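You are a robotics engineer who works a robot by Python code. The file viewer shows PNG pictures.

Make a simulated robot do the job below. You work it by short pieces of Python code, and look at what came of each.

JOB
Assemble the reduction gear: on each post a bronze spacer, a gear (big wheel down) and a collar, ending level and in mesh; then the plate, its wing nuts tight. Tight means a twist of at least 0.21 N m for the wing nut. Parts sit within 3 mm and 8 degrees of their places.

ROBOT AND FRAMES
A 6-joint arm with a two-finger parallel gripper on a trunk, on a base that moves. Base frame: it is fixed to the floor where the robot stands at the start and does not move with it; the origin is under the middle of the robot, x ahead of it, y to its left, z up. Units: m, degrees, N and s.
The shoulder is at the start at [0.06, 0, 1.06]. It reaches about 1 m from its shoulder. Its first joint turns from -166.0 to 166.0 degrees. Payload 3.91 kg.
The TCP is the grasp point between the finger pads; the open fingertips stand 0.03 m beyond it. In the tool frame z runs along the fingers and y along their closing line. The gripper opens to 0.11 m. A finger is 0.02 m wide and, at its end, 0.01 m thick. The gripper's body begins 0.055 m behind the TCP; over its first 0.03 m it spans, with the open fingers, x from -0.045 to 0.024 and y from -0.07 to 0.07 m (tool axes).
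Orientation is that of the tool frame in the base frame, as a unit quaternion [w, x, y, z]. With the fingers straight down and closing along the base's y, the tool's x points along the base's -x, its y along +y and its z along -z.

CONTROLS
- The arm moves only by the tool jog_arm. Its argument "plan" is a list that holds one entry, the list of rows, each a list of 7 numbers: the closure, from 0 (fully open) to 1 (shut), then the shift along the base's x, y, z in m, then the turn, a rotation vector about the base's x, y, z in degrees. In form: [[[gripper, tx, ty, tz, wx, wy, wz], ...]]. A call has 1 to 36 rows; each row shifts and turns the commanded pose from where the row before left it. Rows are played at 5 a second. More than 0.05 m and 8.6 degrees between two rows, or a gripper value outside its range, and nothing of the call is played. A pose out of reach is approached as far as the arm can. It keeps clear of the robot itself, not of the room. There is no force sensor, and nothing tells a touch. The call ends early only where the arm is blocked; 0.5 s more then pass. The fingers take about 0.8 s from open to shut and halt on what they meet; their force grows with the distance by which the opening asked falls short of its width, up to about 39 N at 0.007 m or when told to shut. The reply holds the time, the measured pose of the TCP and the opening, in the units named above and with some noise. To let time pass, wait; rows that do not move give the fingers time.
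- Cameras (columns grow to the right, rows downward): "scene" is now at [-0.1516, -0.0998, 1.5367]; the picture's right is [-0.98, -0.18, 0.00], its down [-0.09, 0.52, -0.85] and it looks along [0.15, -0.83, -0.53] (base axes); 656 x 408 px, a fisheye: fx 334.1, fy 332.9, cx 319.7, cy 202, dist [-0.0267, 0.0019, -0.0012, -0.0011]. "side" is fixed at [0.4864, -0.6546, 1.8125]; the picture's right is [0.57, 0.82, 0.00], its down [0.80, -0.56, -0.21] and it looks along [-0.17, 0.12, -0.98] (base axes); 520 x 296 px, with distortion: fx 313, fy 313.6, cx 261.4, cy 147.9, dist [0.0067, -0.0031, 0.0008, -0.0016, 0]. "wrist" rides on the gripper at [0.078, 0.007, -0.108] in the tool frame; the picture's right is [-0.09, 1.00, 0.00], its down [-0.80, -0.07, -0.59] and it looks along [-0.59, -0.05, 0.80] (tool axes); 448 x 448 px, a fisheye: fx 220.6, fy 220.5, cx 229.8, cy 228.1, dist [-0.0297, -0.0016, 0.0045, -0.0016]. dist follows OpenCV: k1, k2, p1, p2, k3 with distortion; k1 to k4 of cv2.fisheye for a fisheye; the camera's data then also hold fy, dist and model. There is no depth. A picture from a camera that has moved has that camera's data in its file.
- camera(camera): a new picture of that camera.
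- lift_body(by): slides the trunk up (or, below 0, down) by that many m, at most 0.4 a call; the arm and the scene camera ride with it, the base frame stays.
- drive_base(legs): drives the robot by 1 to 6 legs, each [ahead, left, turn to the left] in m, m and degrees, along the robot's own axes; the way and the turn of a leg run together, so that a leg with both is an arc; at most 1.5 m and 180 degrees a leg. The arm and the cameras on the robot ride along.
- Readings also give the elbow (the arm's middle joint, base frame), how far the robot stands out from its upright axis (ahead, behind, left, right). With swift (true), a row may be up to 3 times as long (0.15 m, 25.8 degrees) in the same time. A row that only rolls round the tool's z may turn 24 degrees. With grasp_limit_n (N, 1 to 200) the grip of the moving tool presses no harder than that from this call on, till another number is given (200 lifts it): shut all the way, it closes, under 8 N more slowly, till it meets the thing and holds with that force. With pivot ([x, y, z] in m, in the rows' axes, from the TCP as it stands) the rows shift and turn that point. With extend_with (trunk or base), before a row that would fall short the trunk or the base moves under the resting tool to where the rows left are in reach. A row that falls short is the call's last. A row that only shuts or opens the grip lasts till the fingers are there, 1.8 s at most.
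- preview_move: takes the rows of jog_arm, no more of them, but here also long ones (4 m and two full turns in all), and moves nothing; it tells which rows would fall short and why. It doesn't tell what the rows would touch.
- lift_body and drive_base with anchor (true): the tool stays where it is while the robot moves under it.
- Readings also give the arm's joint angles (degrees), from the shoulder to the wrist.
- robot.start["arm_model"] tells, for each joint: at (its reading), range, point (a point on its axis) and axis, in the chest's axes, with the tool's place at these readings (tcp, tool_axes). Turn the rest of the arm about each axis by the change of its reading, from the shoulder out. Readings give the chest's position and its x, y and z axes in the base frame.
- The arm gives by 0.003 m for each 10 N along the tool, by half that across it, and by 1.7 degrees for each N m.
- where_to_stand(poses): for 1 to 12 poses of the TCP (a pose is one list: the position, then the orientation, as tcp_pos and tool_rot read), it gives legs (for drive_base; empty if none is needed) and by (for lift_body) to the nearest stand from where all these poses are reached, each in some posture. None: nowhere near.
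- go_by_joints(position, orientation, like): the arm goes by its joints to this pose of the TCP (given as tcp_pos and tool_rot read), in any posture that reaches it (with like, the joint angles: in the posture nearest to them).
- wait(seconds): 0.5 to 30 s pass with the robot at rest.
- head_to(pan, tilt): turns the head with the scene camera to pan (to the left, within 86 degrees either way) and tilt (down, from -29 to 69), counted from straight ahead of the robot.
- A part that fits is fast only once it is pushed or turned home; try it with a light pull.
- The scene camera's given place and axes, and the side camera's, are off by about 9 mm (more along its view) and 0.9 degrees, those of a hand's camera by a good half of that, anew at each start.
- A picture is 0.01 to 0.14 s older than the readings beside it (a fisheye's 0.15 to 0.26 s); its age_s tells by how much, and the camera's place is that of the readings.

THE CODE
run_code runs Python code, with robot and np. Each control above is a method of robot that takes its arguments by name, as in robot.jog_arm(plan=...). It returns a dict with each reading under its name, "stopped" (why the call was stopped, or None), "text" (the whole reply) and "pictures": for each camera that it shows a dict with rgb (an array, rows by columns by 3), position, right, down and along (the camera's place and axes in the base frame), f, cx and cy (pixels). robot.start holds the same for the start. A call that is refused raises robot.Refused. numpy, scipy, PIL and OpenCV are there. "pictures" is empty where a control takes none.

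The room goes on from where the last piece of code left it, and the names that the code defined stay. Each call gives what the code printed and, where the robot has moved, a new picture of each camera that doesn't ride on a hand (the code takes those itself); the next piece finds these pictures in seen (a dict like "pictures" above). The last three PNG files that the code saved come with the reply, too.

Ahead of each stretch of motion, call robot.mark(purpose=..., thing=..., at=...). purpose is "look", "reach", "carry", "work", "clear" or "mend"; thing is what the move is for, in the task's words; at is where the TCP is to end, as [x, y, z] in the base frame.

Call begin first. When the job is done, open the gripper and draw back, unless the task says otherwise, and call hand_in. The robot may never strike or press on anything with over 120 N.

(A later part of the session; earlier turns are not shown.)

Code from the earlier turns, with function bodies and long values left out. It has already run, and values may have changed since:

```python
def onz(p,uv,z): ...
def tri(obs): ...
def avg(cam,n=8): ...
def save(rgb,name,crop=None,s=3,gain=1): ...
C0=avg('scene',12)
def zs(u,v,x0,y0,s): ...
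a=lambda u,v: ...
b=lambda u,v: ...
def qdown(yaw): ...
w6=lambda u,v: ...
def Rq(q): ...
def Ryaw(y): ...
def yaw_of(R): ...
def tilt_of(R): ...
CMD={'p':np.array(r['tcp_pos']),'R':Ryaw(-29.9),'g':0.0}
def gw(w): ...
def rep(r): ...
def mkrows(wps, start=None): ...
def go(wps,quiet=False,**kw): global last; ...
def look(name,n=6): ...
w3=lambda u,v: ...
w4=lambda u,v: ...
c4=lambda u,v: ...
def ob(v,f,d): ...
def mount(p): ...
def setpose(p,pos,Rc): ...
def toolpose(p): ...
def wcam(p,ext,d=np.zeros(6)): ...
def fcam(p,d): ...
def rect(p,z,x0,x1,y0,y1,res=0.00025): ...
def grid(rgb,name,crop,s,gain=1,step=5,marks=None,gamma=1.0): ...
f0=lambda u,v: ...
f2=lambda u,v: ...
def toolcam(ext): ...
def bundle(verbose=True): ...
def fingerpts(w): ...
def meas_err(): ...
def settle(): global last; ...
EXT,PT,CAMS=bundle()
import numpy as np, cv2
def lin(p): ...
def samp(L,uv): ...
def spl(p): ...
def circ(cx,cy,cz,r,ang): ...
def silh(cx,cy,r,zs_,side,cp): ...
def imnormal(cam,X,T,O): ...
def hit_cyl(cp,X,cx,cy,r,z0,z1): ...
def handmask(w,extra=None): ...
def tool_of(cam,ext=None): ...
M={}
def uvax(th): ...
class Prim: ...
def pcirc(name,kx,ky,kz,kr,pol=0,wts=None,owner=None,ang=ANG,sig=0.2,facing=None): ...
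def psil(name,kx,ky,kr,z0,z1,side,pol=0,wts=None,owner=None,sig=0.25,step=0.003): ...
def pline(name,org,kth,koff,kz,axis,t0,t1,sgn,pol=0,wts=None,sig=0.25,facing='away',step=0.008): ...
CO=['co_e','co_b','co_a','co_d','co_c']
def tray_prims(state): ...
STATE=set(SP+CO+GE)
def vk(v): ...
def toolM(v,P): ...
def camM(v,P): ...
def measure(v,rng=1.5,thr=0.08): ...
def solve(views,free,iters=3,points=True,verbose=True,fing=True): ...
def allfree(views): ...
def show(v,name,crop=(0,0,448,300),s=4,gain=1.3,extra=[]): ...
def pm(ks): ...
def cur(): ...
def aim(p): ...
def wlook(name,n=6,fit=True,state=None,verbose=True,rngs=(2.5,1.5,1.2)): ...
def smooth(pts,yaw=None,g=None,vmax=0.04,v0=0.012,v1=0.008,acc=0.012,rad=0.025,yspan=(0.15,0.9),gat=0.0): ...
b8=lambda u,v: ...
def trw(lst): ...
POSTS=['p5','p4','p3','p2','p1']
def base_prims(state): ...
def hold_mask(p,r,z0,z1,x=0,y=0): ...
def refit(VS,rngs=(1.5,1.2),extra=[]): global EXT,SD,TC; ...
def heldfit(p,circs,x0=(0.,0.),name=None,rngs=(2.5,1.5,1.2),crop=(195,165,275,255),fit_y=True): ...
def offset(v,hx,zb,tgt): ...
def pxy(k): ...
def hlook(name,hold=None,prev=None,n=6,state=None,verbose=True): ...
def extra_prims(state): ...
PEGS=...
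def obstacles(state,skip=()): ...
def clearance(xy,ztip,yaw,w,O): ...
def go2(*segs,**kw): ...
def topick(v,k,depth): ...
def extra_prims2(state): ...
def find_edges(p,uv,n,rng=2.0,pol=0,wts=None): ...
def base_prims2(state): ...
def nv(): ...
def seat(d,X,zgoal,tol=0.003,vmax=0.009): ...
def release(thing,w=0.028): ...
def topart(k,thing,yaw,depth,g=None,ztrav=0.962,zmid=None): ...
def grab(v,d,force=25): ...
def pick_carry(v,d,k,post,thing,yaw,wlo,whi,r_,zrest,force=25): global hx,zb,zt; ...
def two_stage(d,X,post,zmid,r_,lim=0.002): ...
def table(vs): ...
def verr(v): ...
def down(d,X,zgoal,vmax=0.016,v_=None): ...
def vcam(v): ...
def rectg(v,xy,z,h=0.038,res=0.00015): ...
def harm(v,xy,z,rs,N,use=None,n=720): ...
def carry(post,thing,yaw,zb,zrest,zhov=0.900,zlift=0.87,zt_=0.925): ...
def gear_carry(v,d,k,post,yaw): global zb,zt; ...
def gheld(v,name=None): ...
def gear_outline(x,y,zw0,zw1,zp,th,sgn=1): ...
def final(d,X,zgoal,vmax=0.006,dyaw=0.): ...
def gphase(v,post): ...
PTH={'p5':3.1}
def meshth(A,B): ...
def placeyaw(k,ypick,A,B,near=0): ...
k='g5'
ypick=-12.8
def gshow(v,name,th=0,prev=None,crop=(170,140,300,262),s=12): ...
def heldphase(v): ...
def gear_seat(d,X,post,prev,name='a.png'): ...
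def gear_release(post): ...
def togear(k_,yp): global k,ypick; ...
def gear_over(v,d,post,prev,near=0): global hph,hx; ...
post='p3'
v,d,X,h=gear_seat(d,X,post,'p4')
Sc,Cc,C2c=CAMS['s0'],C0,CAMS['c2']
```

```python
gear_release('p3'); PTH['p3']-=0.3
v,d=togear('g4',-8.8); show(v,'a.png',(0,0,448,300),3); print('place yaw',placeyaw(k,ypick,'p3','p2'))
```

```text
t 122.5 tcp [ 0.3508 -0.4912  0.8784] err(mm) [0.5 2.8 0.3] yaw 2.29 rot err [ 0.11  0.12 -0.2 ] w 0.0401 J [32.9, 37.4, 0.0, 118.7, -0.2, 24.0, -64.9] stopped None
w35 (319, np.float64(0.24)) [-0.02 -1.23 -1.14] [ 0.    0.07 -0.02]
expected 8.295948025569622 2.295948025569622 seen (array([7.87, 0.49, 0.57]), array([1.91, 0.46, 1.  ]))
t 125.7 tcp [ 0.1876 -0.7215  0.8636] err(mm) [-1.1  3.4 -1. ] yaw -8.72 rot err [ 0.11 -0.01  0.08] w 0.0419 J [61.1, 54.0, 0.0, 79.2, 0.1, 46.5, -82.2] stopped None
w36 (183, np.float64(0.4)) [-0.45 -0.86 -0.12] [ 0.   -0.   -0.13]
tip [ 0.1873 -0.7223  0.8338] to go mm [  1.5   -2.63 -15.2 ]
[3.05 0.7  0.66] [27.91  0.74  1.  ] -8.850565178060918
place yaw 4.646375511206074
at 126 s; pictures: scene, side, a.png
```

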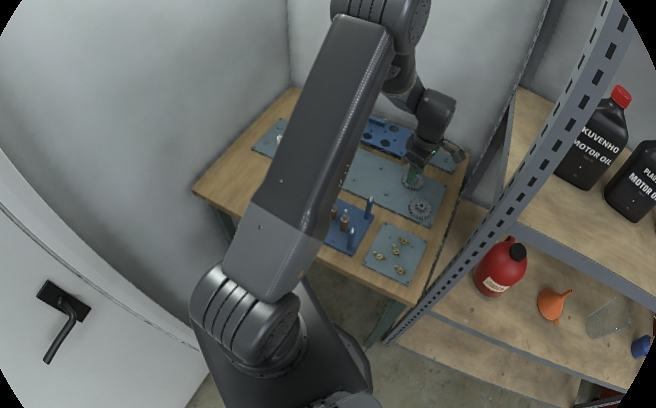

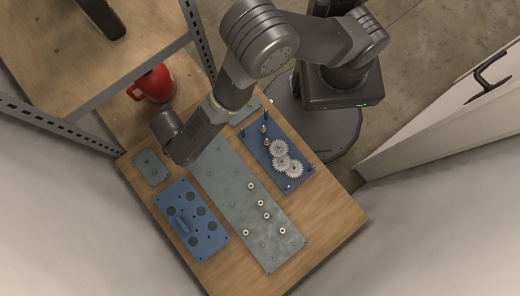

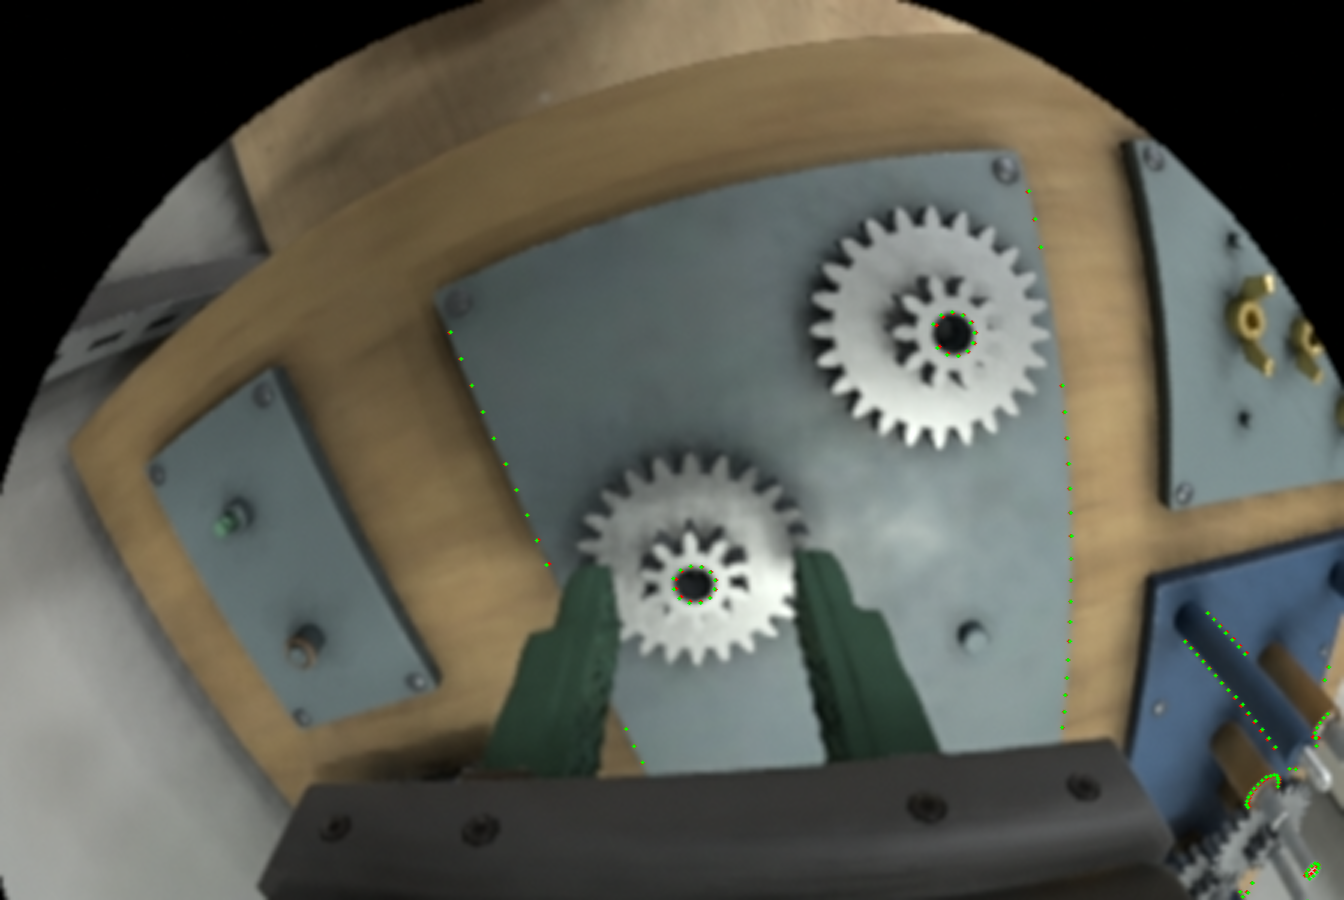

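```python
post='p2'; v,d,X=gear_over(v,d,post,'p3')
```

```text
t 128.0 tcp [ 0.1894 -0.7261  0.8486] err(mm) [-0.8  1.4 -0.3] yaw -8.72 rot err [ 0.11 -0.01  0.08] w 0.027 J [60.9, 55.8, 0.0, 78.5, 0.1, 45.6, -82.1] stopped None
zt,zb 0.022499999865844278 0.041326168759227566 0.027
t 130.8 tcp [ 0.3147 -0.5119  0.9434] err(mm) [0.6 0.9 0.1] yaw 4.47 rot err [ 0.    0.   -0.18] w 0.027 J [40.1, 27.6, 0.0, 115.2, -0.1, 37.3, -74.4] stopped None
w37 (297, np.float64(0.27)) [-0.18  0.48 -1.16] [-0.01 -0.04 -0.11]
held xy mm [ 1.56 -0.01] dr [0.26] n [27]
part bottom [ 0.3129 -0.5115  0.9012] to go mm [ 1.15 -1.36] tilt [-0.01 -0.04 -0.  ]
[-2.6   0.5  -0.41  0.68] -3.0 yaw 4.362754327991872 want 1.646375511206081
at 131 s; pictures: scene, side, a.png, b.png
```

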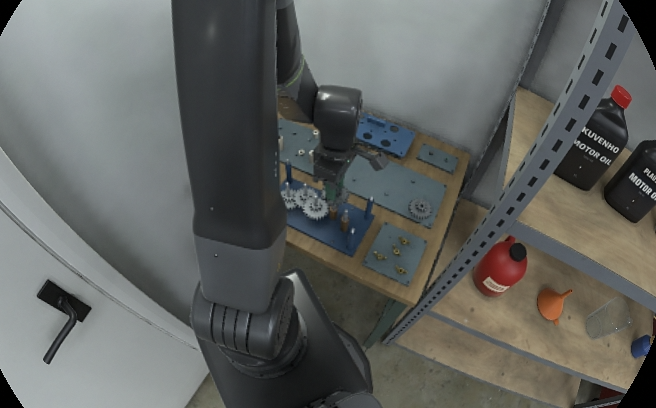

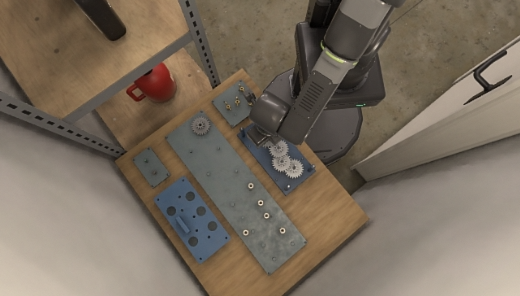

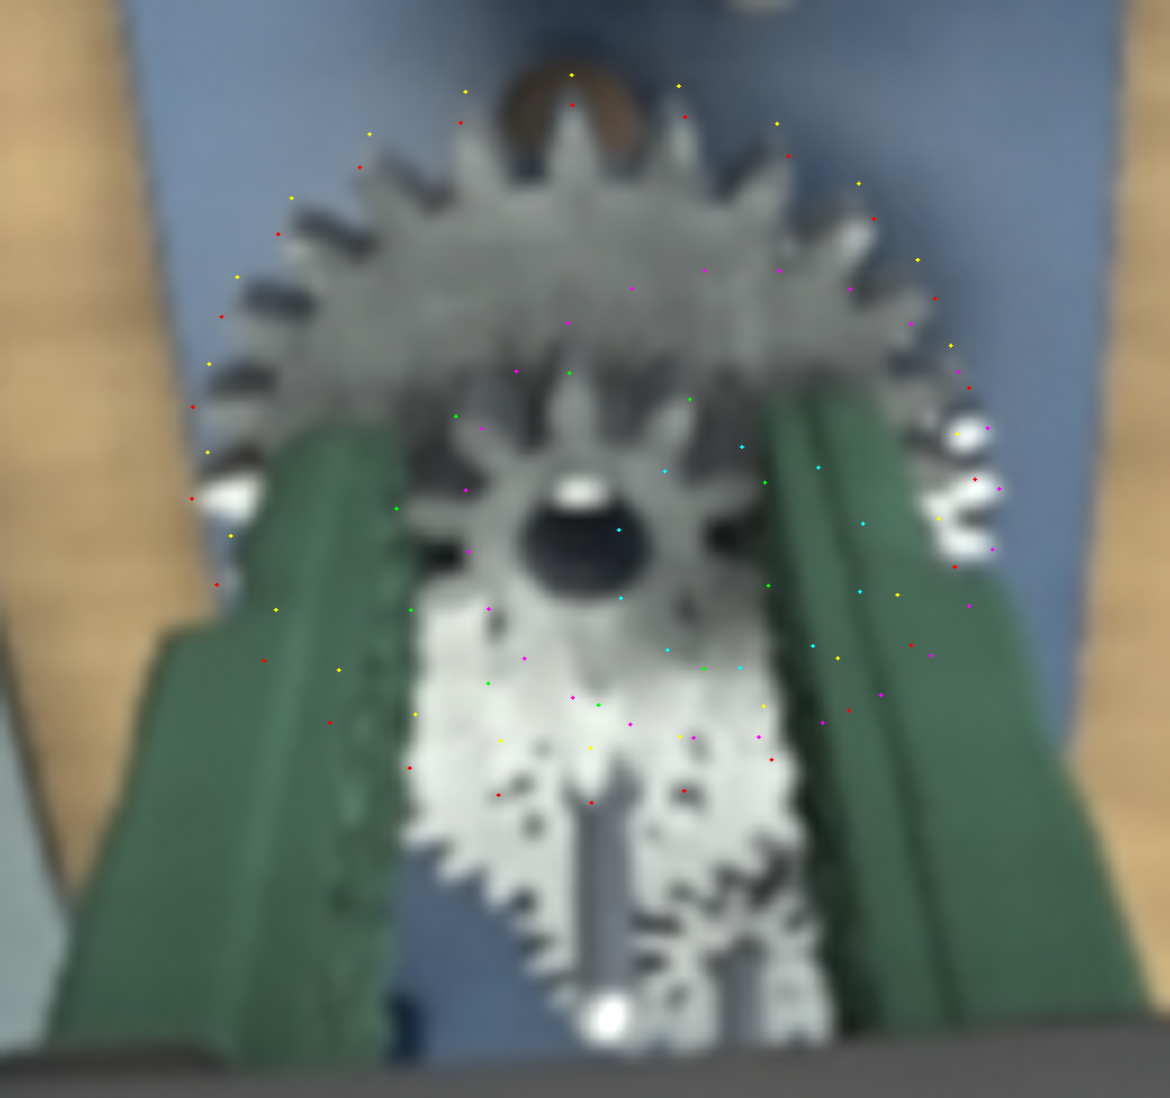

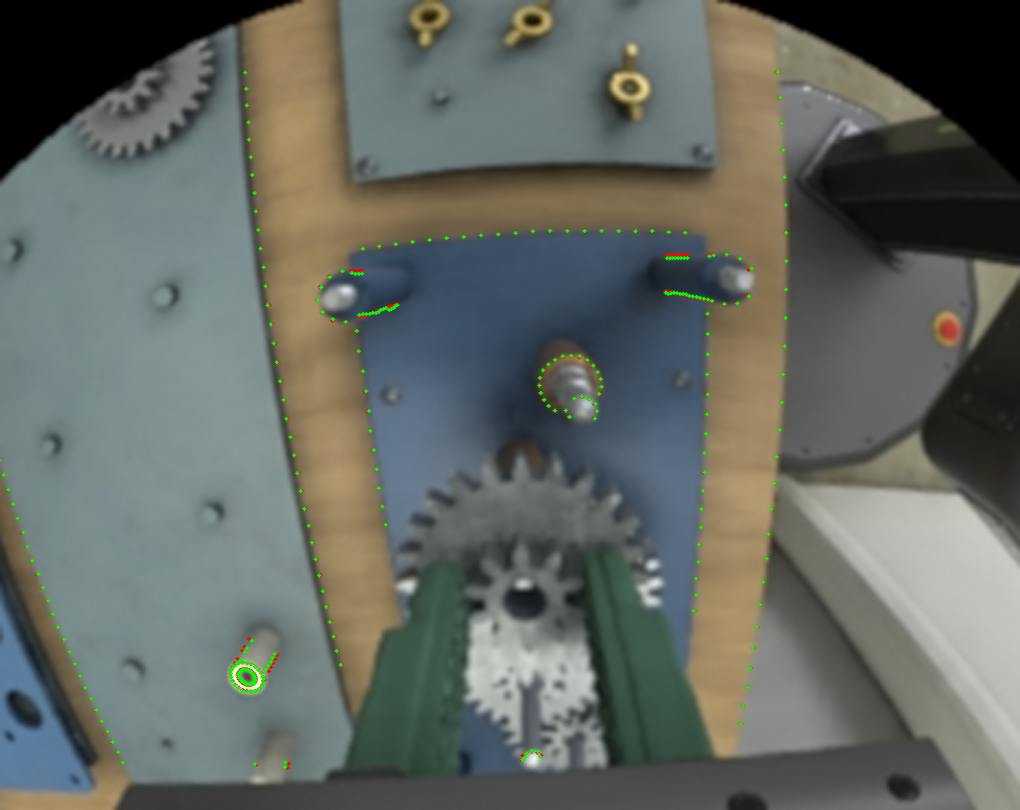

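```python
v,d,X,h=gear_seat(d,X,post,'p3')
```

```text
t 132.5 tcp [ 0.3156 -0.512   0.9098] err(mm) [0.3 1.6 0.3] yaw 4.47 rot err [ 0.    0.   -0.18] w 0.027 J [40.0, 32.7, 0.0, 116.1, -0.1, 31.2, -74.2] stopped None
w38 (274, np.float64(0.25)) [-0.31  0.06 -0.46] [ 0.   -0.02 -0.12]
part bottom [ 0.3138 -0.5122  0.8683] to go mm [ 0.3  -0.66] tilt [ 0.   -0.02  0.  ]
phase error 0.09074057522581747
t 134.5 tcp [ 0.3153 -0.5128  0.8864] err(mm) [-0.3  1.  -0.3] yaw 4.36 rot err [-0.24  0.22 -0.29] w 0.027 J [39.8, 36.3, 0.0, 116.8, -0.6, 26.7, -73.5] stopped None
w39 (246, np.float64(0.27)) [0.26 0.29 0.93] [ 0.05 -0.08 -0.02]
part bottom [ 0.3139 -0.5128  0.8459] to go mm [ 0.14 -0.05] tilt [-0.18  0.14  0.  ]
above seat mm 0.7421338067941097 held [-3.1   0.64 -0.48  0.5 ]
at 135 s; pictures: scene, side, a.png
```

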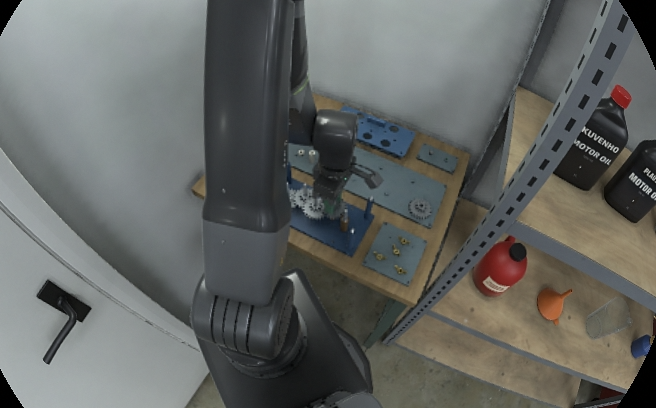

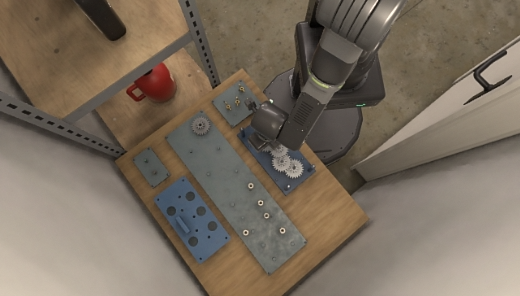

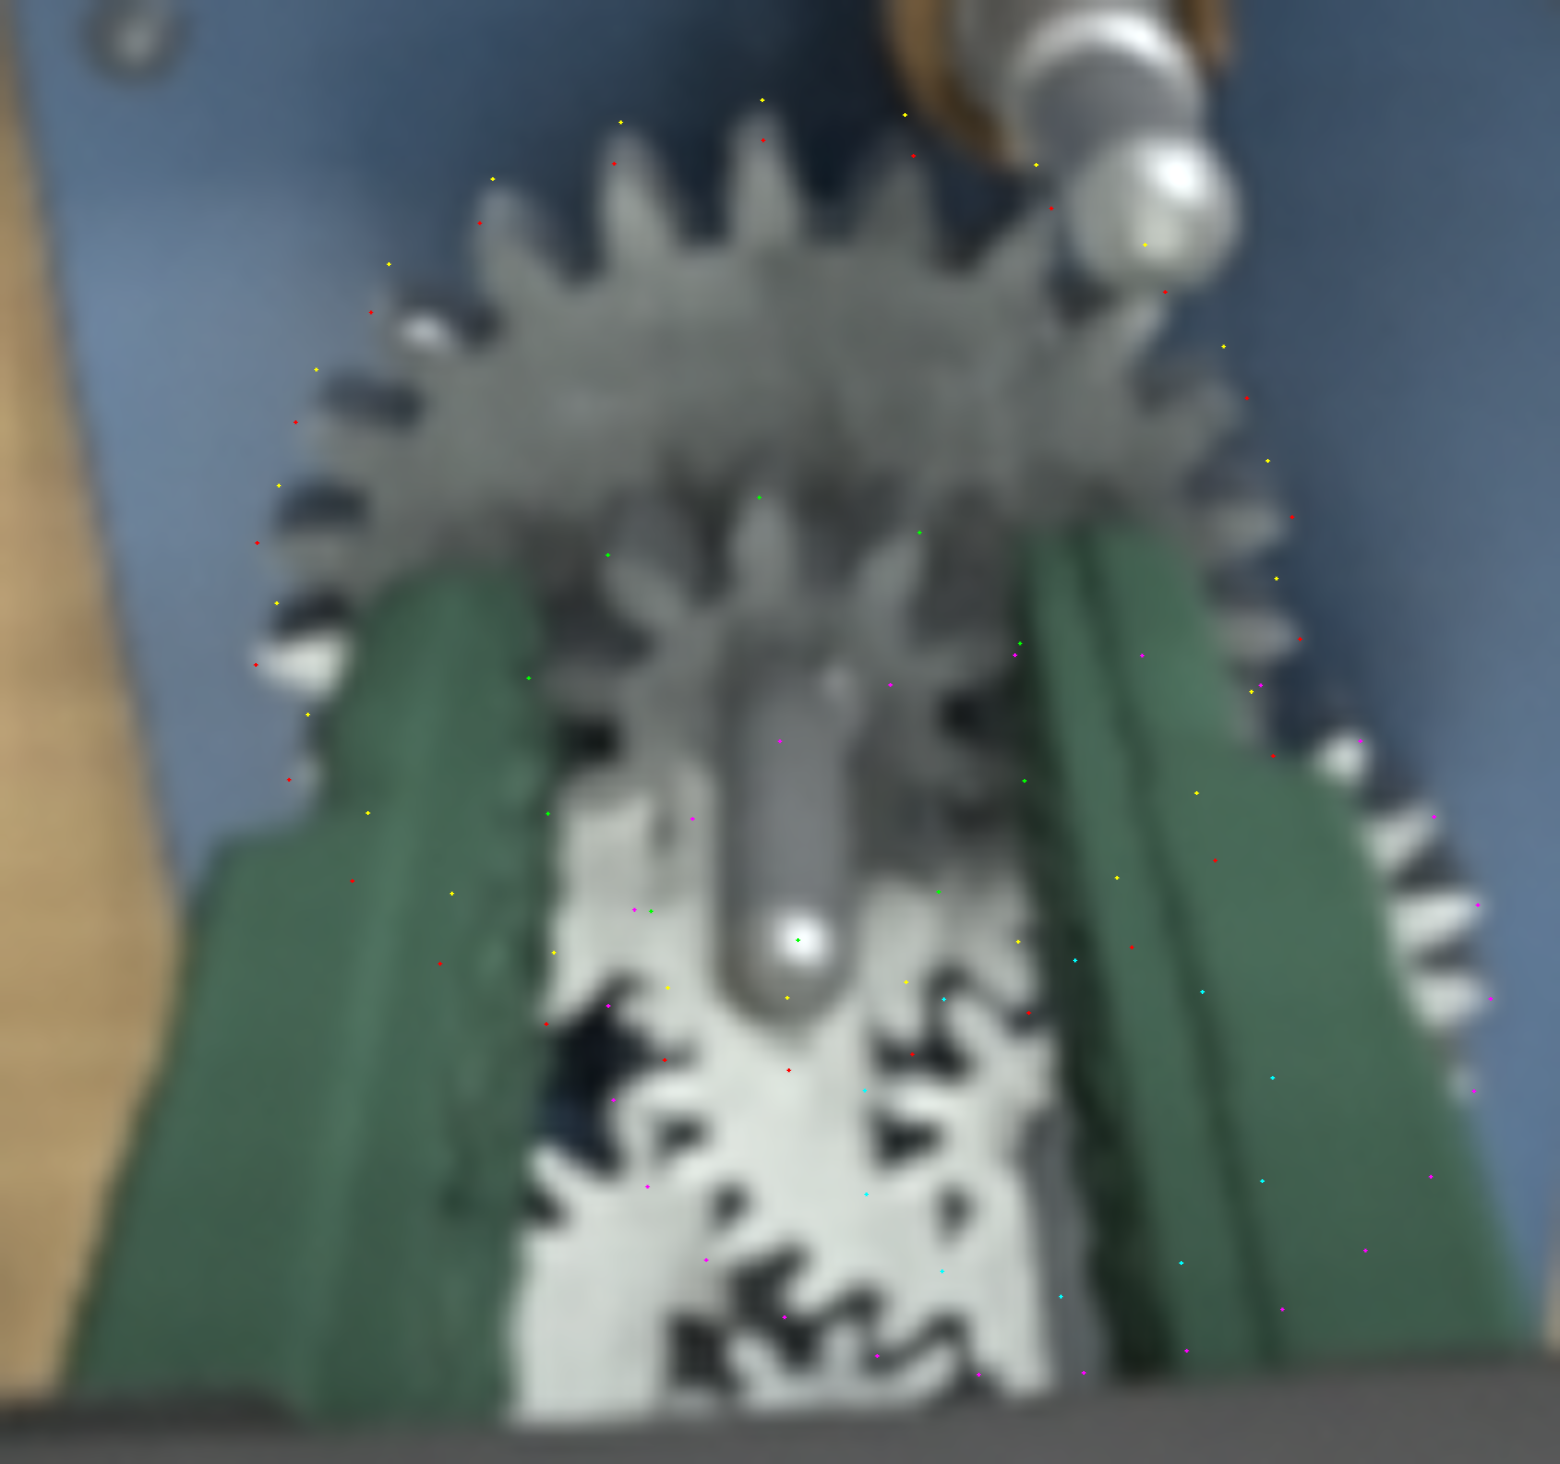

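```python
gear_release('p2')
def minx(W):
    H=np.array([[x,y,z] for x,y,z in [(0.11,-0.02,-0.11),(0.11,0.035,-0.11),(0.03,-0.08,-0.1),(0.03,0.08,-0.1),(-0.05,-0.08,-0.1),(-0.05,0.08,-0.1)]])
    return [round(float((w[0]+w[1].apply(H))[:,0].min()),3) for w in W]
tgt=np.r_[pxy('g1'),0.865]; p=CMD['p']; f=np.clip((-0.60-p[1])/(tgt[1]-p[1]),0.3,0.8); mid=p+(tgt-p)*f
print(minx(smooth([[p[0],p[1],0.962],[mid[0],mid[1],0.962],[tgt[0],tgt[1],0.915],tgt],yaw=-60.8,v0=0.01,yspan=(0.35,0.85),rad=0.02)))
```

```text
t 135.8 tcp [ 0.3172 -0.5103  0.8865] err(mm) [ 1.6  3.5 -0.2] yaw 4.81 rot err [-0.24  0.22  0.17] w 0.0401 J [39.6, 36.4, 0.0, 116.9, -0.6, 26.6, -73.9] stopped None
w40 (260, np.float64(0.22)) [-0.27 -1.22  0.14] [ 0.01 -0.   -0.02]
expected 1.3321248417552027 4.332124841755203 seen (array([1.61, 0.54, 0.61]), array([5.48, 0.5 , 1.  ]))
[0.203, 0.203, 0.203, 0.2, 0.18, 0.16, 0.138, 0.117, 0.099, 0.084, 0.072, 0.062, 0.055, 0.052, 0.052, 0.052]
at 136 s; pictures: scene, side
```

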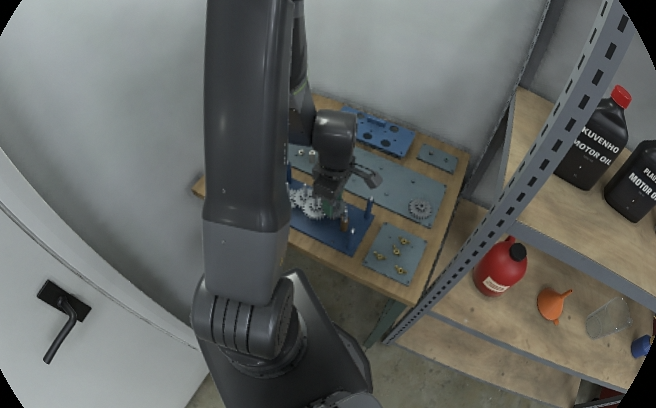

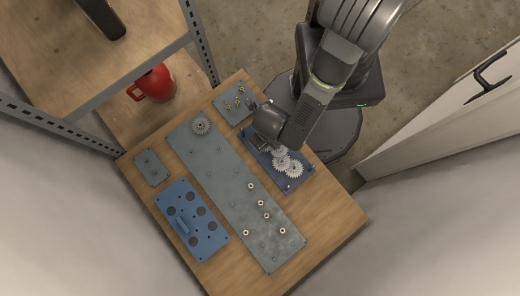

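```python
PTH['p2']+=0.3
v,d=togear('g1',-60.8); show(v,'a.png',(0,0,448,300),3)
for pp in POSTS[:4]: print(pp,PTH[pp]%15,PTH[pp]%36,gphase(v,pp))
print('place yaw',placeyaw(k,ypick,'p2','p1',-55))
```

```text
t 139.3 tcp [ 0.1349 -0.6504  0.866 ] err(mm) [-2.   1.2  1.1] yaw -60.83 rot err [ 0.31  0.08 -0.03] w 0.0419 J [67.3, 49.2, 0.0, 90.5, 0.0, 40.5, -36.4] stopped None
w41 (219, np.float64(0.28)) [ 1.93  0.73 -0.57] [ 0.19 -0.03 -0.14]
tip [ 0.1368 -0.6493  0.8357] to go mm [  0.01  -2.26 -16.84]
[7.87 0.62 0.67] [10.75  0.33  1.  ] -60.96708753174951
p5 3.0 3.0 (array([nan,  0.,  0.]), array([nan,  0.,  0.]))
p4 1.293103591784309 31.29310359178431 (array([nan,  0.,  0.]), array([nan,  0.,  0.]))
p3 7.995948025569625 1.995948025569625 (array([nan,  0.,  0.]), array([nan,  0.,  0.]))
p2 1.6321248417552 4.6321248417552 (array([nan,  0.,  0.]), array([nan,  0.,  0.]))
place yaw -49.49554223718894
at 140 s; pictures: scene, side, a.png
```

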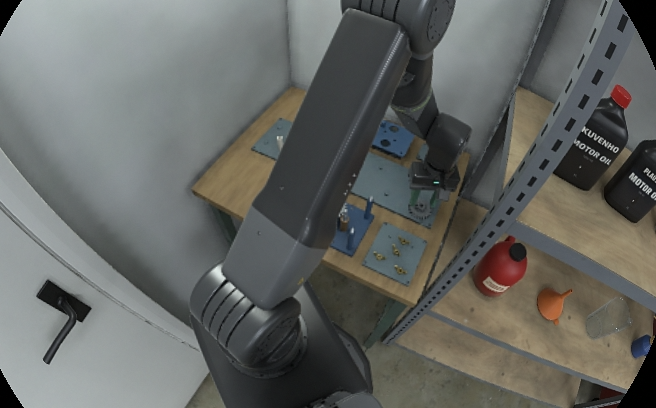

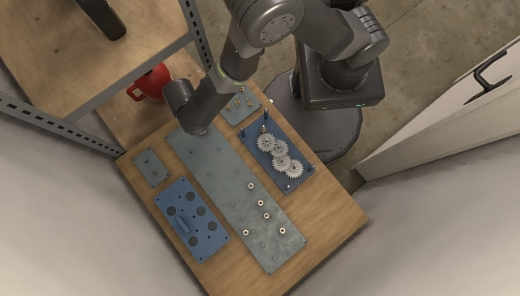

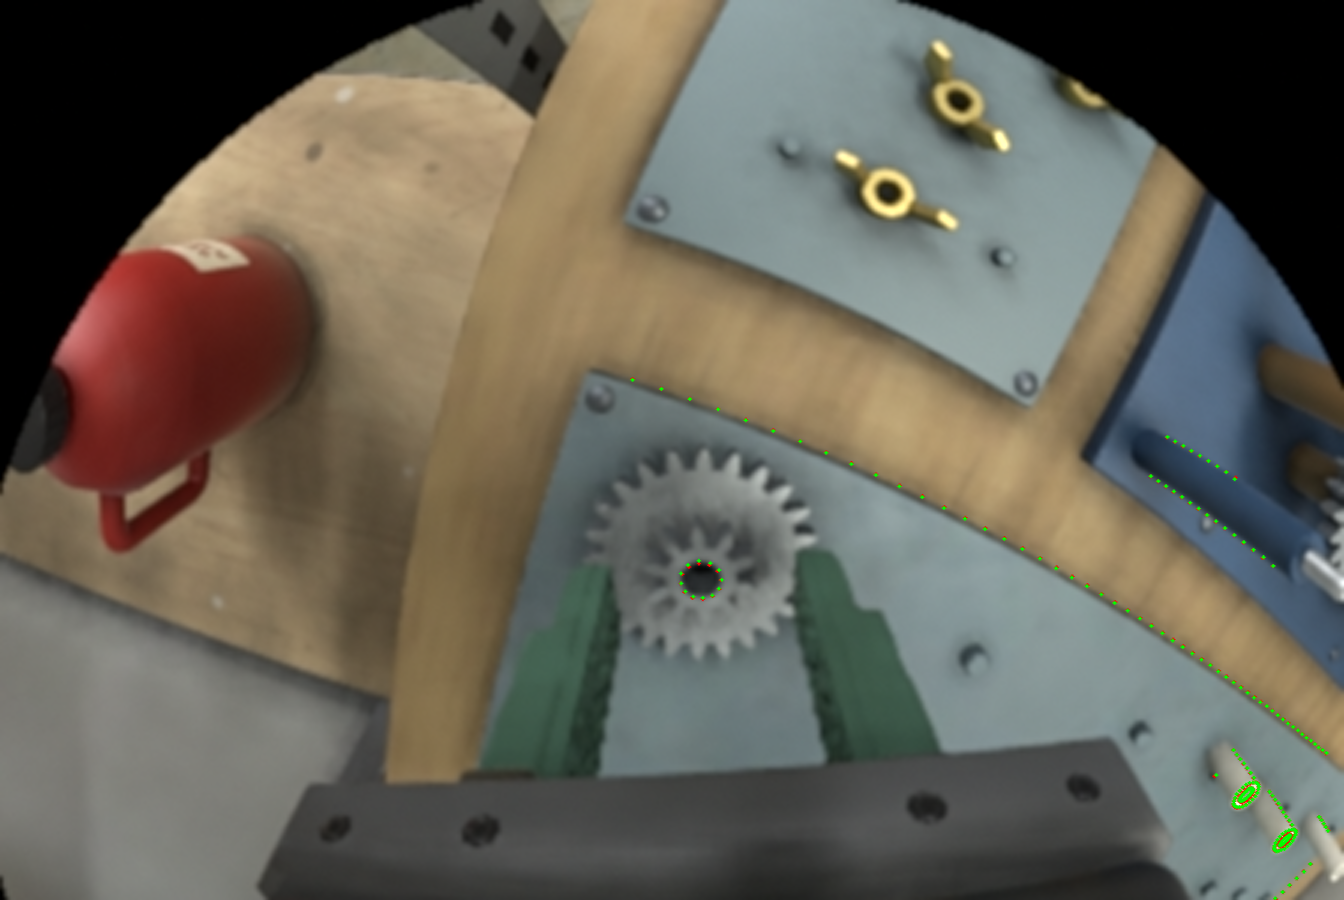

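```python
post='p1'; v,d,X=gear_over(v,d,post,'p2',-55)
```

```text
t 141.7 tcp [ 0.1363 -0.6524  0.8491] err(mm) [-0.6  1.5  1.5] yaw -60.83 rot err [ 0.4  -0.23 -0.03] w 0.0272 J [67.4, 51.3, 0.0, 90.1, 0.2, 39.0, -36.6] stopped None
zt,zb 0.022499093504279366 0.04163653378799925 0.0272
t 144.3 tcp [ 0.2741 -0.4942  0.9438] err(mm) [-0.7  2.8  0.2] yaw -49.80 rot err [ 0.3   0.11 -0.3 ] w 0.0272 J [46.1, 25.6, 0.0, 118.3, 0.0, 36.4, -26.3] stopped None
w42 (224, np.float64(0.2)) [ 0.71  0.31 -0.01] [ 0.   -0.06  0.03]
held xy mm [0.31 0.02] dr [0.28] n [27]
part bottom [ 0.2745 -0.4936  0.9025] to go mm [ 0.31 -3.45] tilt [ 0.26 -0.05 -0.  ]
[-5.76  0.41  0.3   0.63] -6.0 yaw -49.7665812835752 want 4.504457762811057
at 145 s; pictures: scene, side, a.png, b.png
```

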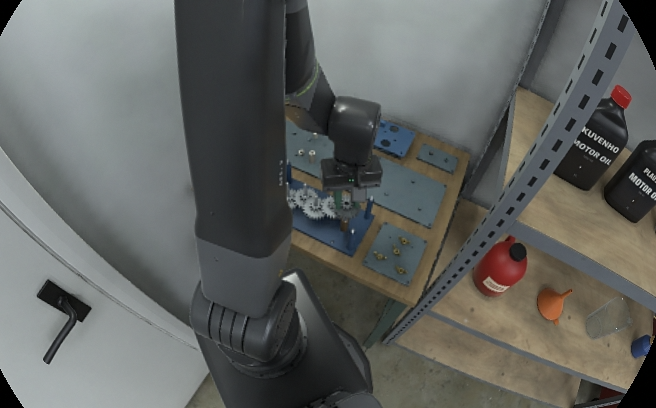

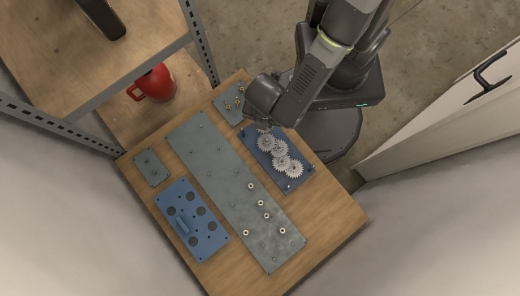

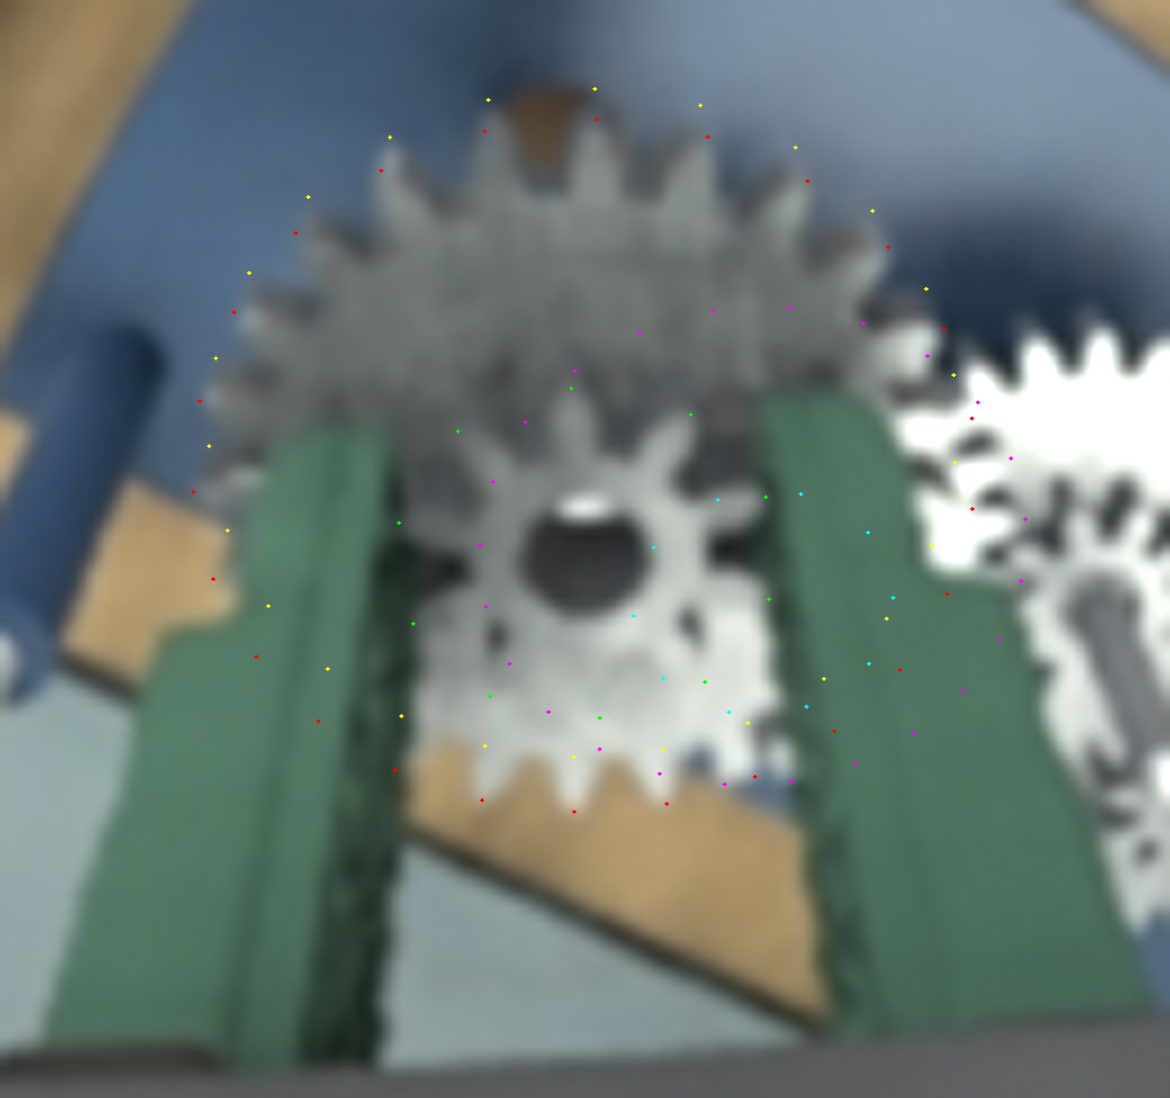

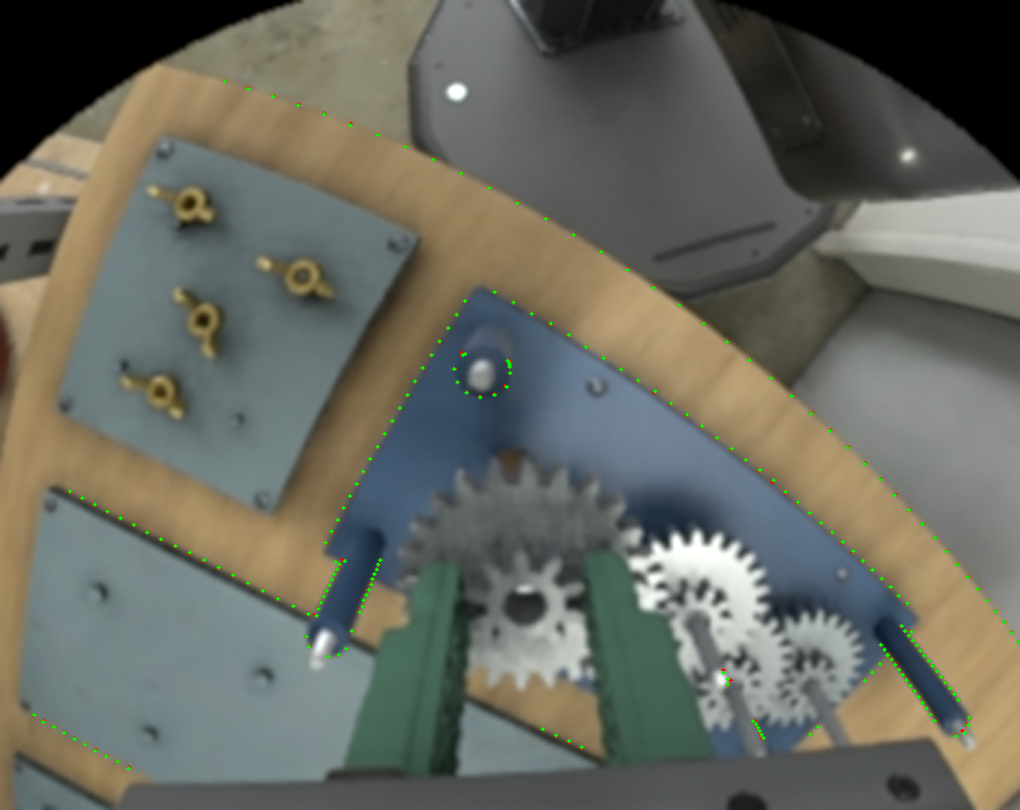

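```python
v,d,X,h=gear_seat(d,X,post,'p2')
```

```text
t 146.1 tcp [ 0.2747 -0.4981  0.9181] err(mm) [-0.3  1.4  0.1] yaw -49.80 rot err [ 0.26  0.01 -0.3 ] w 0.0272 J [46.0, 30.0, 0.0, 118.7, 0.0, 31.5, -26.2] stopped None
w43 (223, np.float64(0.17)) [1.35 0.82 0.39] [ 0.03 -0.04  0.03]
part bottom [ 0.2759 -0.4967  0.8771] to go mm [-1.12 -0.27] tilt [ 0.28 -0.03 -0.  ]
phase error 0.1518659127076205
t 148.1 tcp [ 0.2736 -0.4969  0.8968] err(mm) [-0.6  2.2  1.2] yaw -49.18 rot err [ 0.36 -0.04  0.16] w 0.0272 J [46.2, 33.8, 0.0, 119.2, 0.1, 27.3, -27.0] stopped None
w44 (194, np.float64(0.17)) [ 1.31 -0.45 -0.29] [ 0.08 -0.07 -0.09]
part bottom [ 0.2748 -0.4967  0.8549] to go mm [-0.02 -0.27] tilt [ 0.38  0.04 -0.  ]
above seat mm 0.7167729883410523 held [-6.42  0.47 -0.05  0.52]
at 149 s; pictures: scene, side, a.png
```

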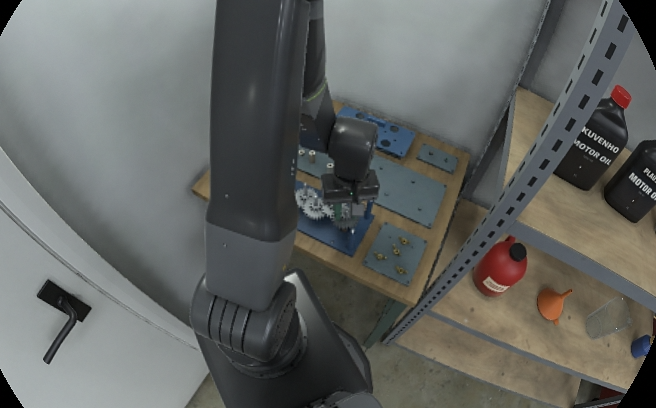

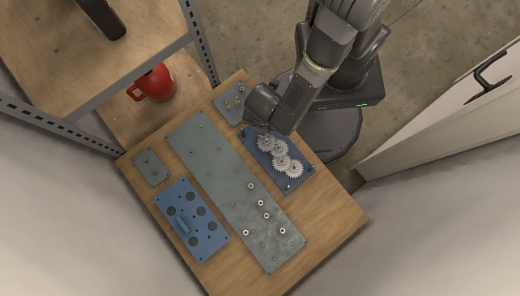

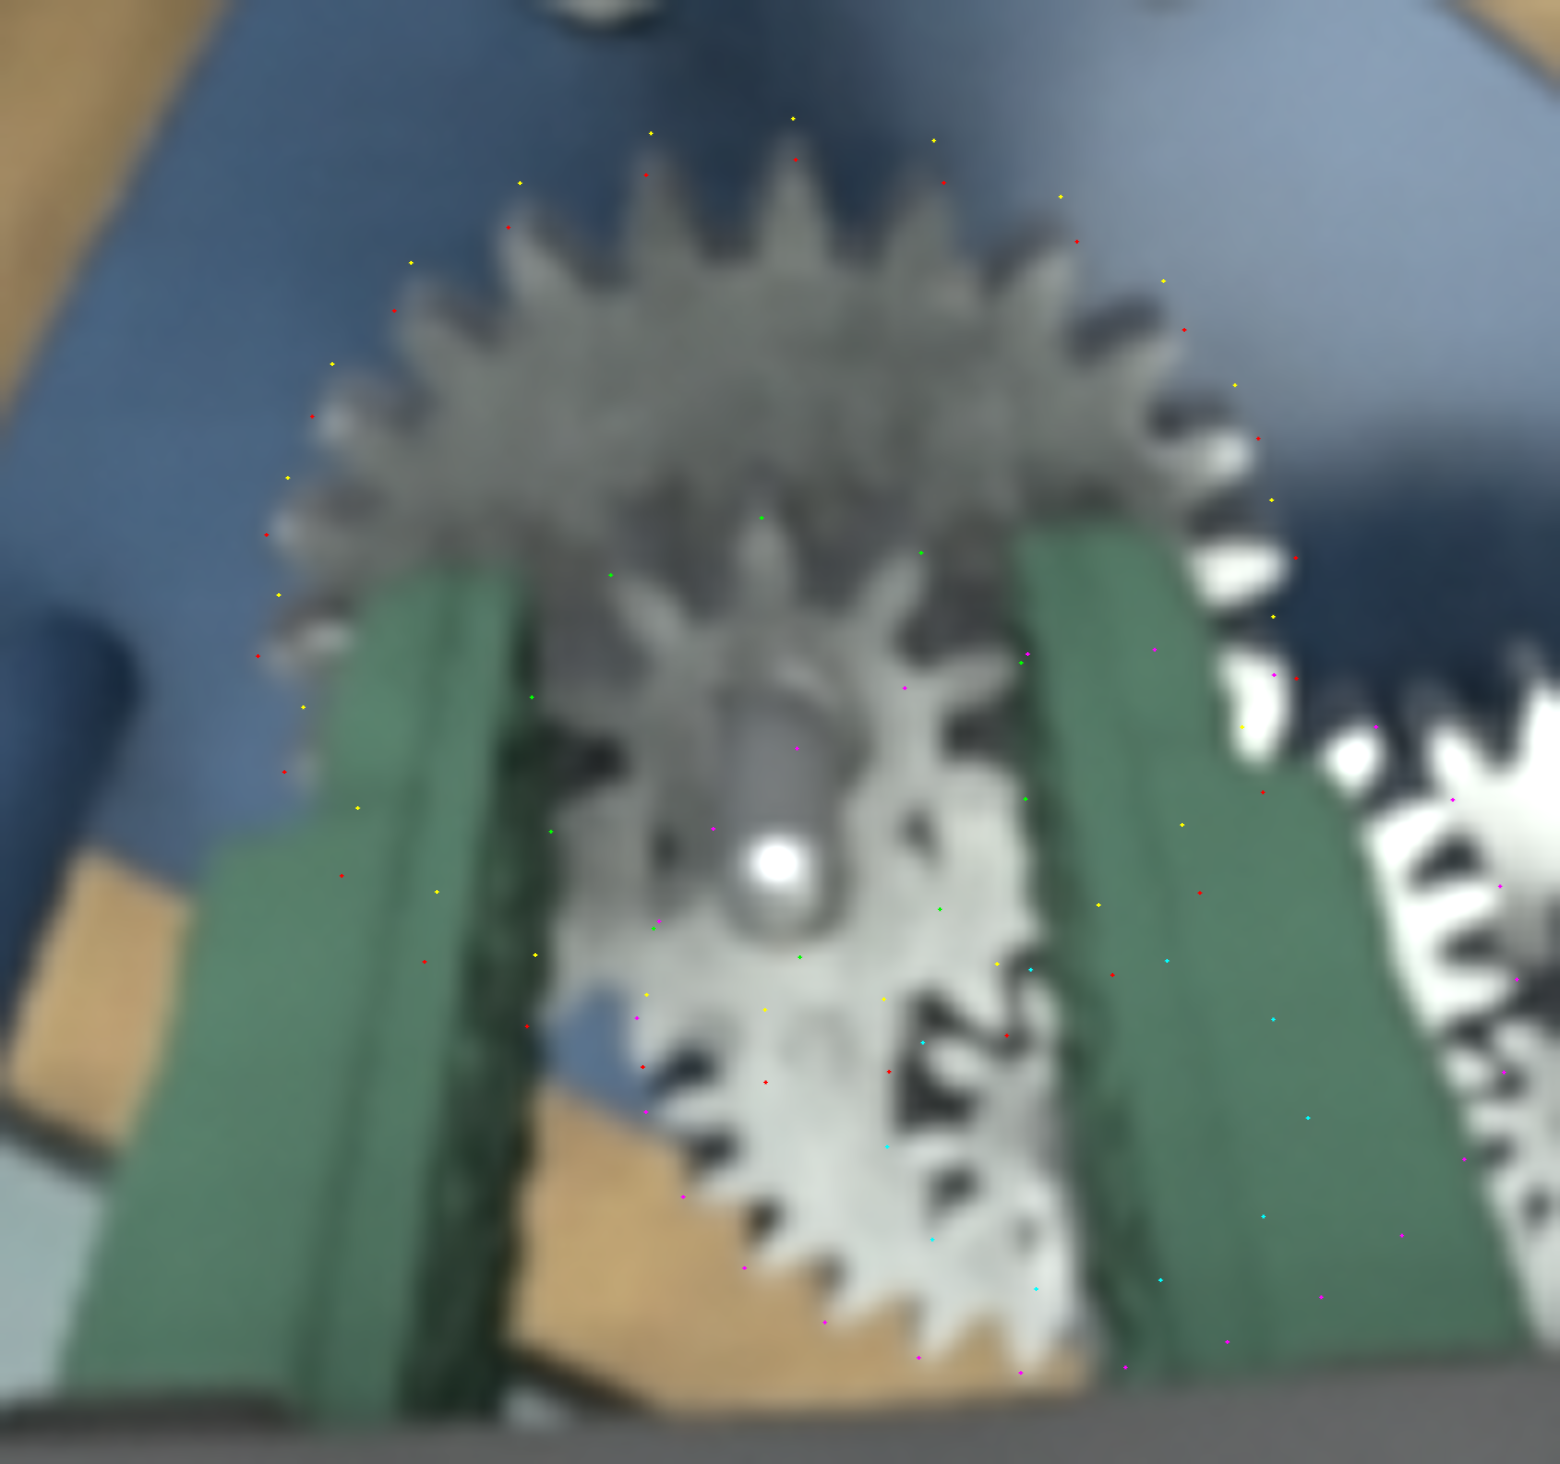

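```python
STATE.add('Gp1')
c=camM('w3',M); print(onz(c,[w4(527,501)],0.812)); X_=onz(c,[w4(527,501)],0.812)[0]; PEGS.append((X_[0],X_[1],0.0035,0.8135))
YS=np.arange(-110,31,10); print(YS)
st=set(STATE)
for i,k_ in enumerate(CO):
    L=0.046-0.009*i; dep=min(0.016,L-0.003)
    print(k_,np.round([1e3*clearance(pxy(k_),M[k_+'z']-dep,y,0.026,obstacles(st,[k_])) for y in YS]),POSTS[i],np.round([1e3*clearance(pxy(POSTS[i]),0.8828-dep,y,0.026,[o for o in obstacles(st,[POSTS[i]]) if o[2]<0.03 or o[3]>0.8828-dep-0.001]) for y in YS])); st.discard(k_); st.add('C'+POSTS[i])
```

```text
[[ 0.4047 -0.6387  0.812 ]]
[-110 -100  -90  -80  -70  -60  -50  -40  -30  -20  -10    0   10   20   30]
co_e [24. 24. 24. 24. 24. 24. 24. 25. 29. 32. 35. 38. 37. 34. 31.] p5 [18. 13.  8.  6.  8.  8.  7.  7. 10. 13. 14. 18. 22. 22. 22.]
co_b [11. 11. 11. 11. 11. 11. 14. 18. 17. 18. 20. 20. 16. 12. 12.] p4 [ 8.  7.  5.  5.  5.  5.  5.  5.  5. 10. 15. 14. 13. 13. 13.]
co_a [ 5.  5.  5.  5.  5.  5.  7. 10.  8.  5.  5.  5.  5.  5.  5.] p3 [ 5.  4.  4.  4.  4.  4.  4.  4.  4.  5.  9. 12. 15. 13.  8.]
co_d [ 9.  7.  4.  1. -1. -3. -3. -3. -3. -3. -3. -3. -3. -0.  2.] p2 [ 4.  3.  2.  3.  5.  5.  5.  5.  5. 10. 13. 13. 11.  7.  4.]
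co_c [ 4.  1. -1. -2. -3. -3. -3. -3. -3. -3. -2. -1.  2.  4.  7.] p1 [ 8.  7.  7. 10. 12. 13. 13. 15. 18. 19. 17. 14. 13. 13. 11.]
at 149 s; pictures: none, as the robot has not moved
```

```python
gear_release('p1')
k='co_e'; v,d=topart(k,'collar 46 mm',0,0.017,g=gw(0.027)); show(v,'a.png',(0,0,448,300),3)
```

```text
t 149.6 tcp [ 0.274  -0.4981  0.896 ] err(mm) [-0.2  1.   0.4] yaw -49.18 rot err [ 0.06 -0.15  0.16] w 0.0403 J [46.4, 33.9, 0.0, 119.3, 0.4, 26.7, -27.4] stopped None
w45 (190, np.float64(0.18)) [ 1.7   0.35 -0.13] [-0.02 -0.05 -0.03]
expected 4.728449774388423 22.728449774388423 seen (array([4.27, 0.5 , 0.6 ]), array([22.24,  0.38,  1.  ]))
t 152.8 tcp [ 0.5566 -0.6289  0.8906] err(mm) [-2.4  1.2 -1.6] yaw -0.23 rot err [-0.    0.23 -0.23] w 0.0273 J [20.1, 50.3, 0.0, 81.3, -0.3, 48.5, -49.6] stopped None
w46 (359, np.float64(0.32)) [-0.77 -0.7   0.44] [ 0.08  0.14 -0.04]
tip [ 0.5558 -0.6297  0.8613] to go mm [  3.19  -0.41 -25.14]
at 153 s; pictures: scene, side, a.png
```

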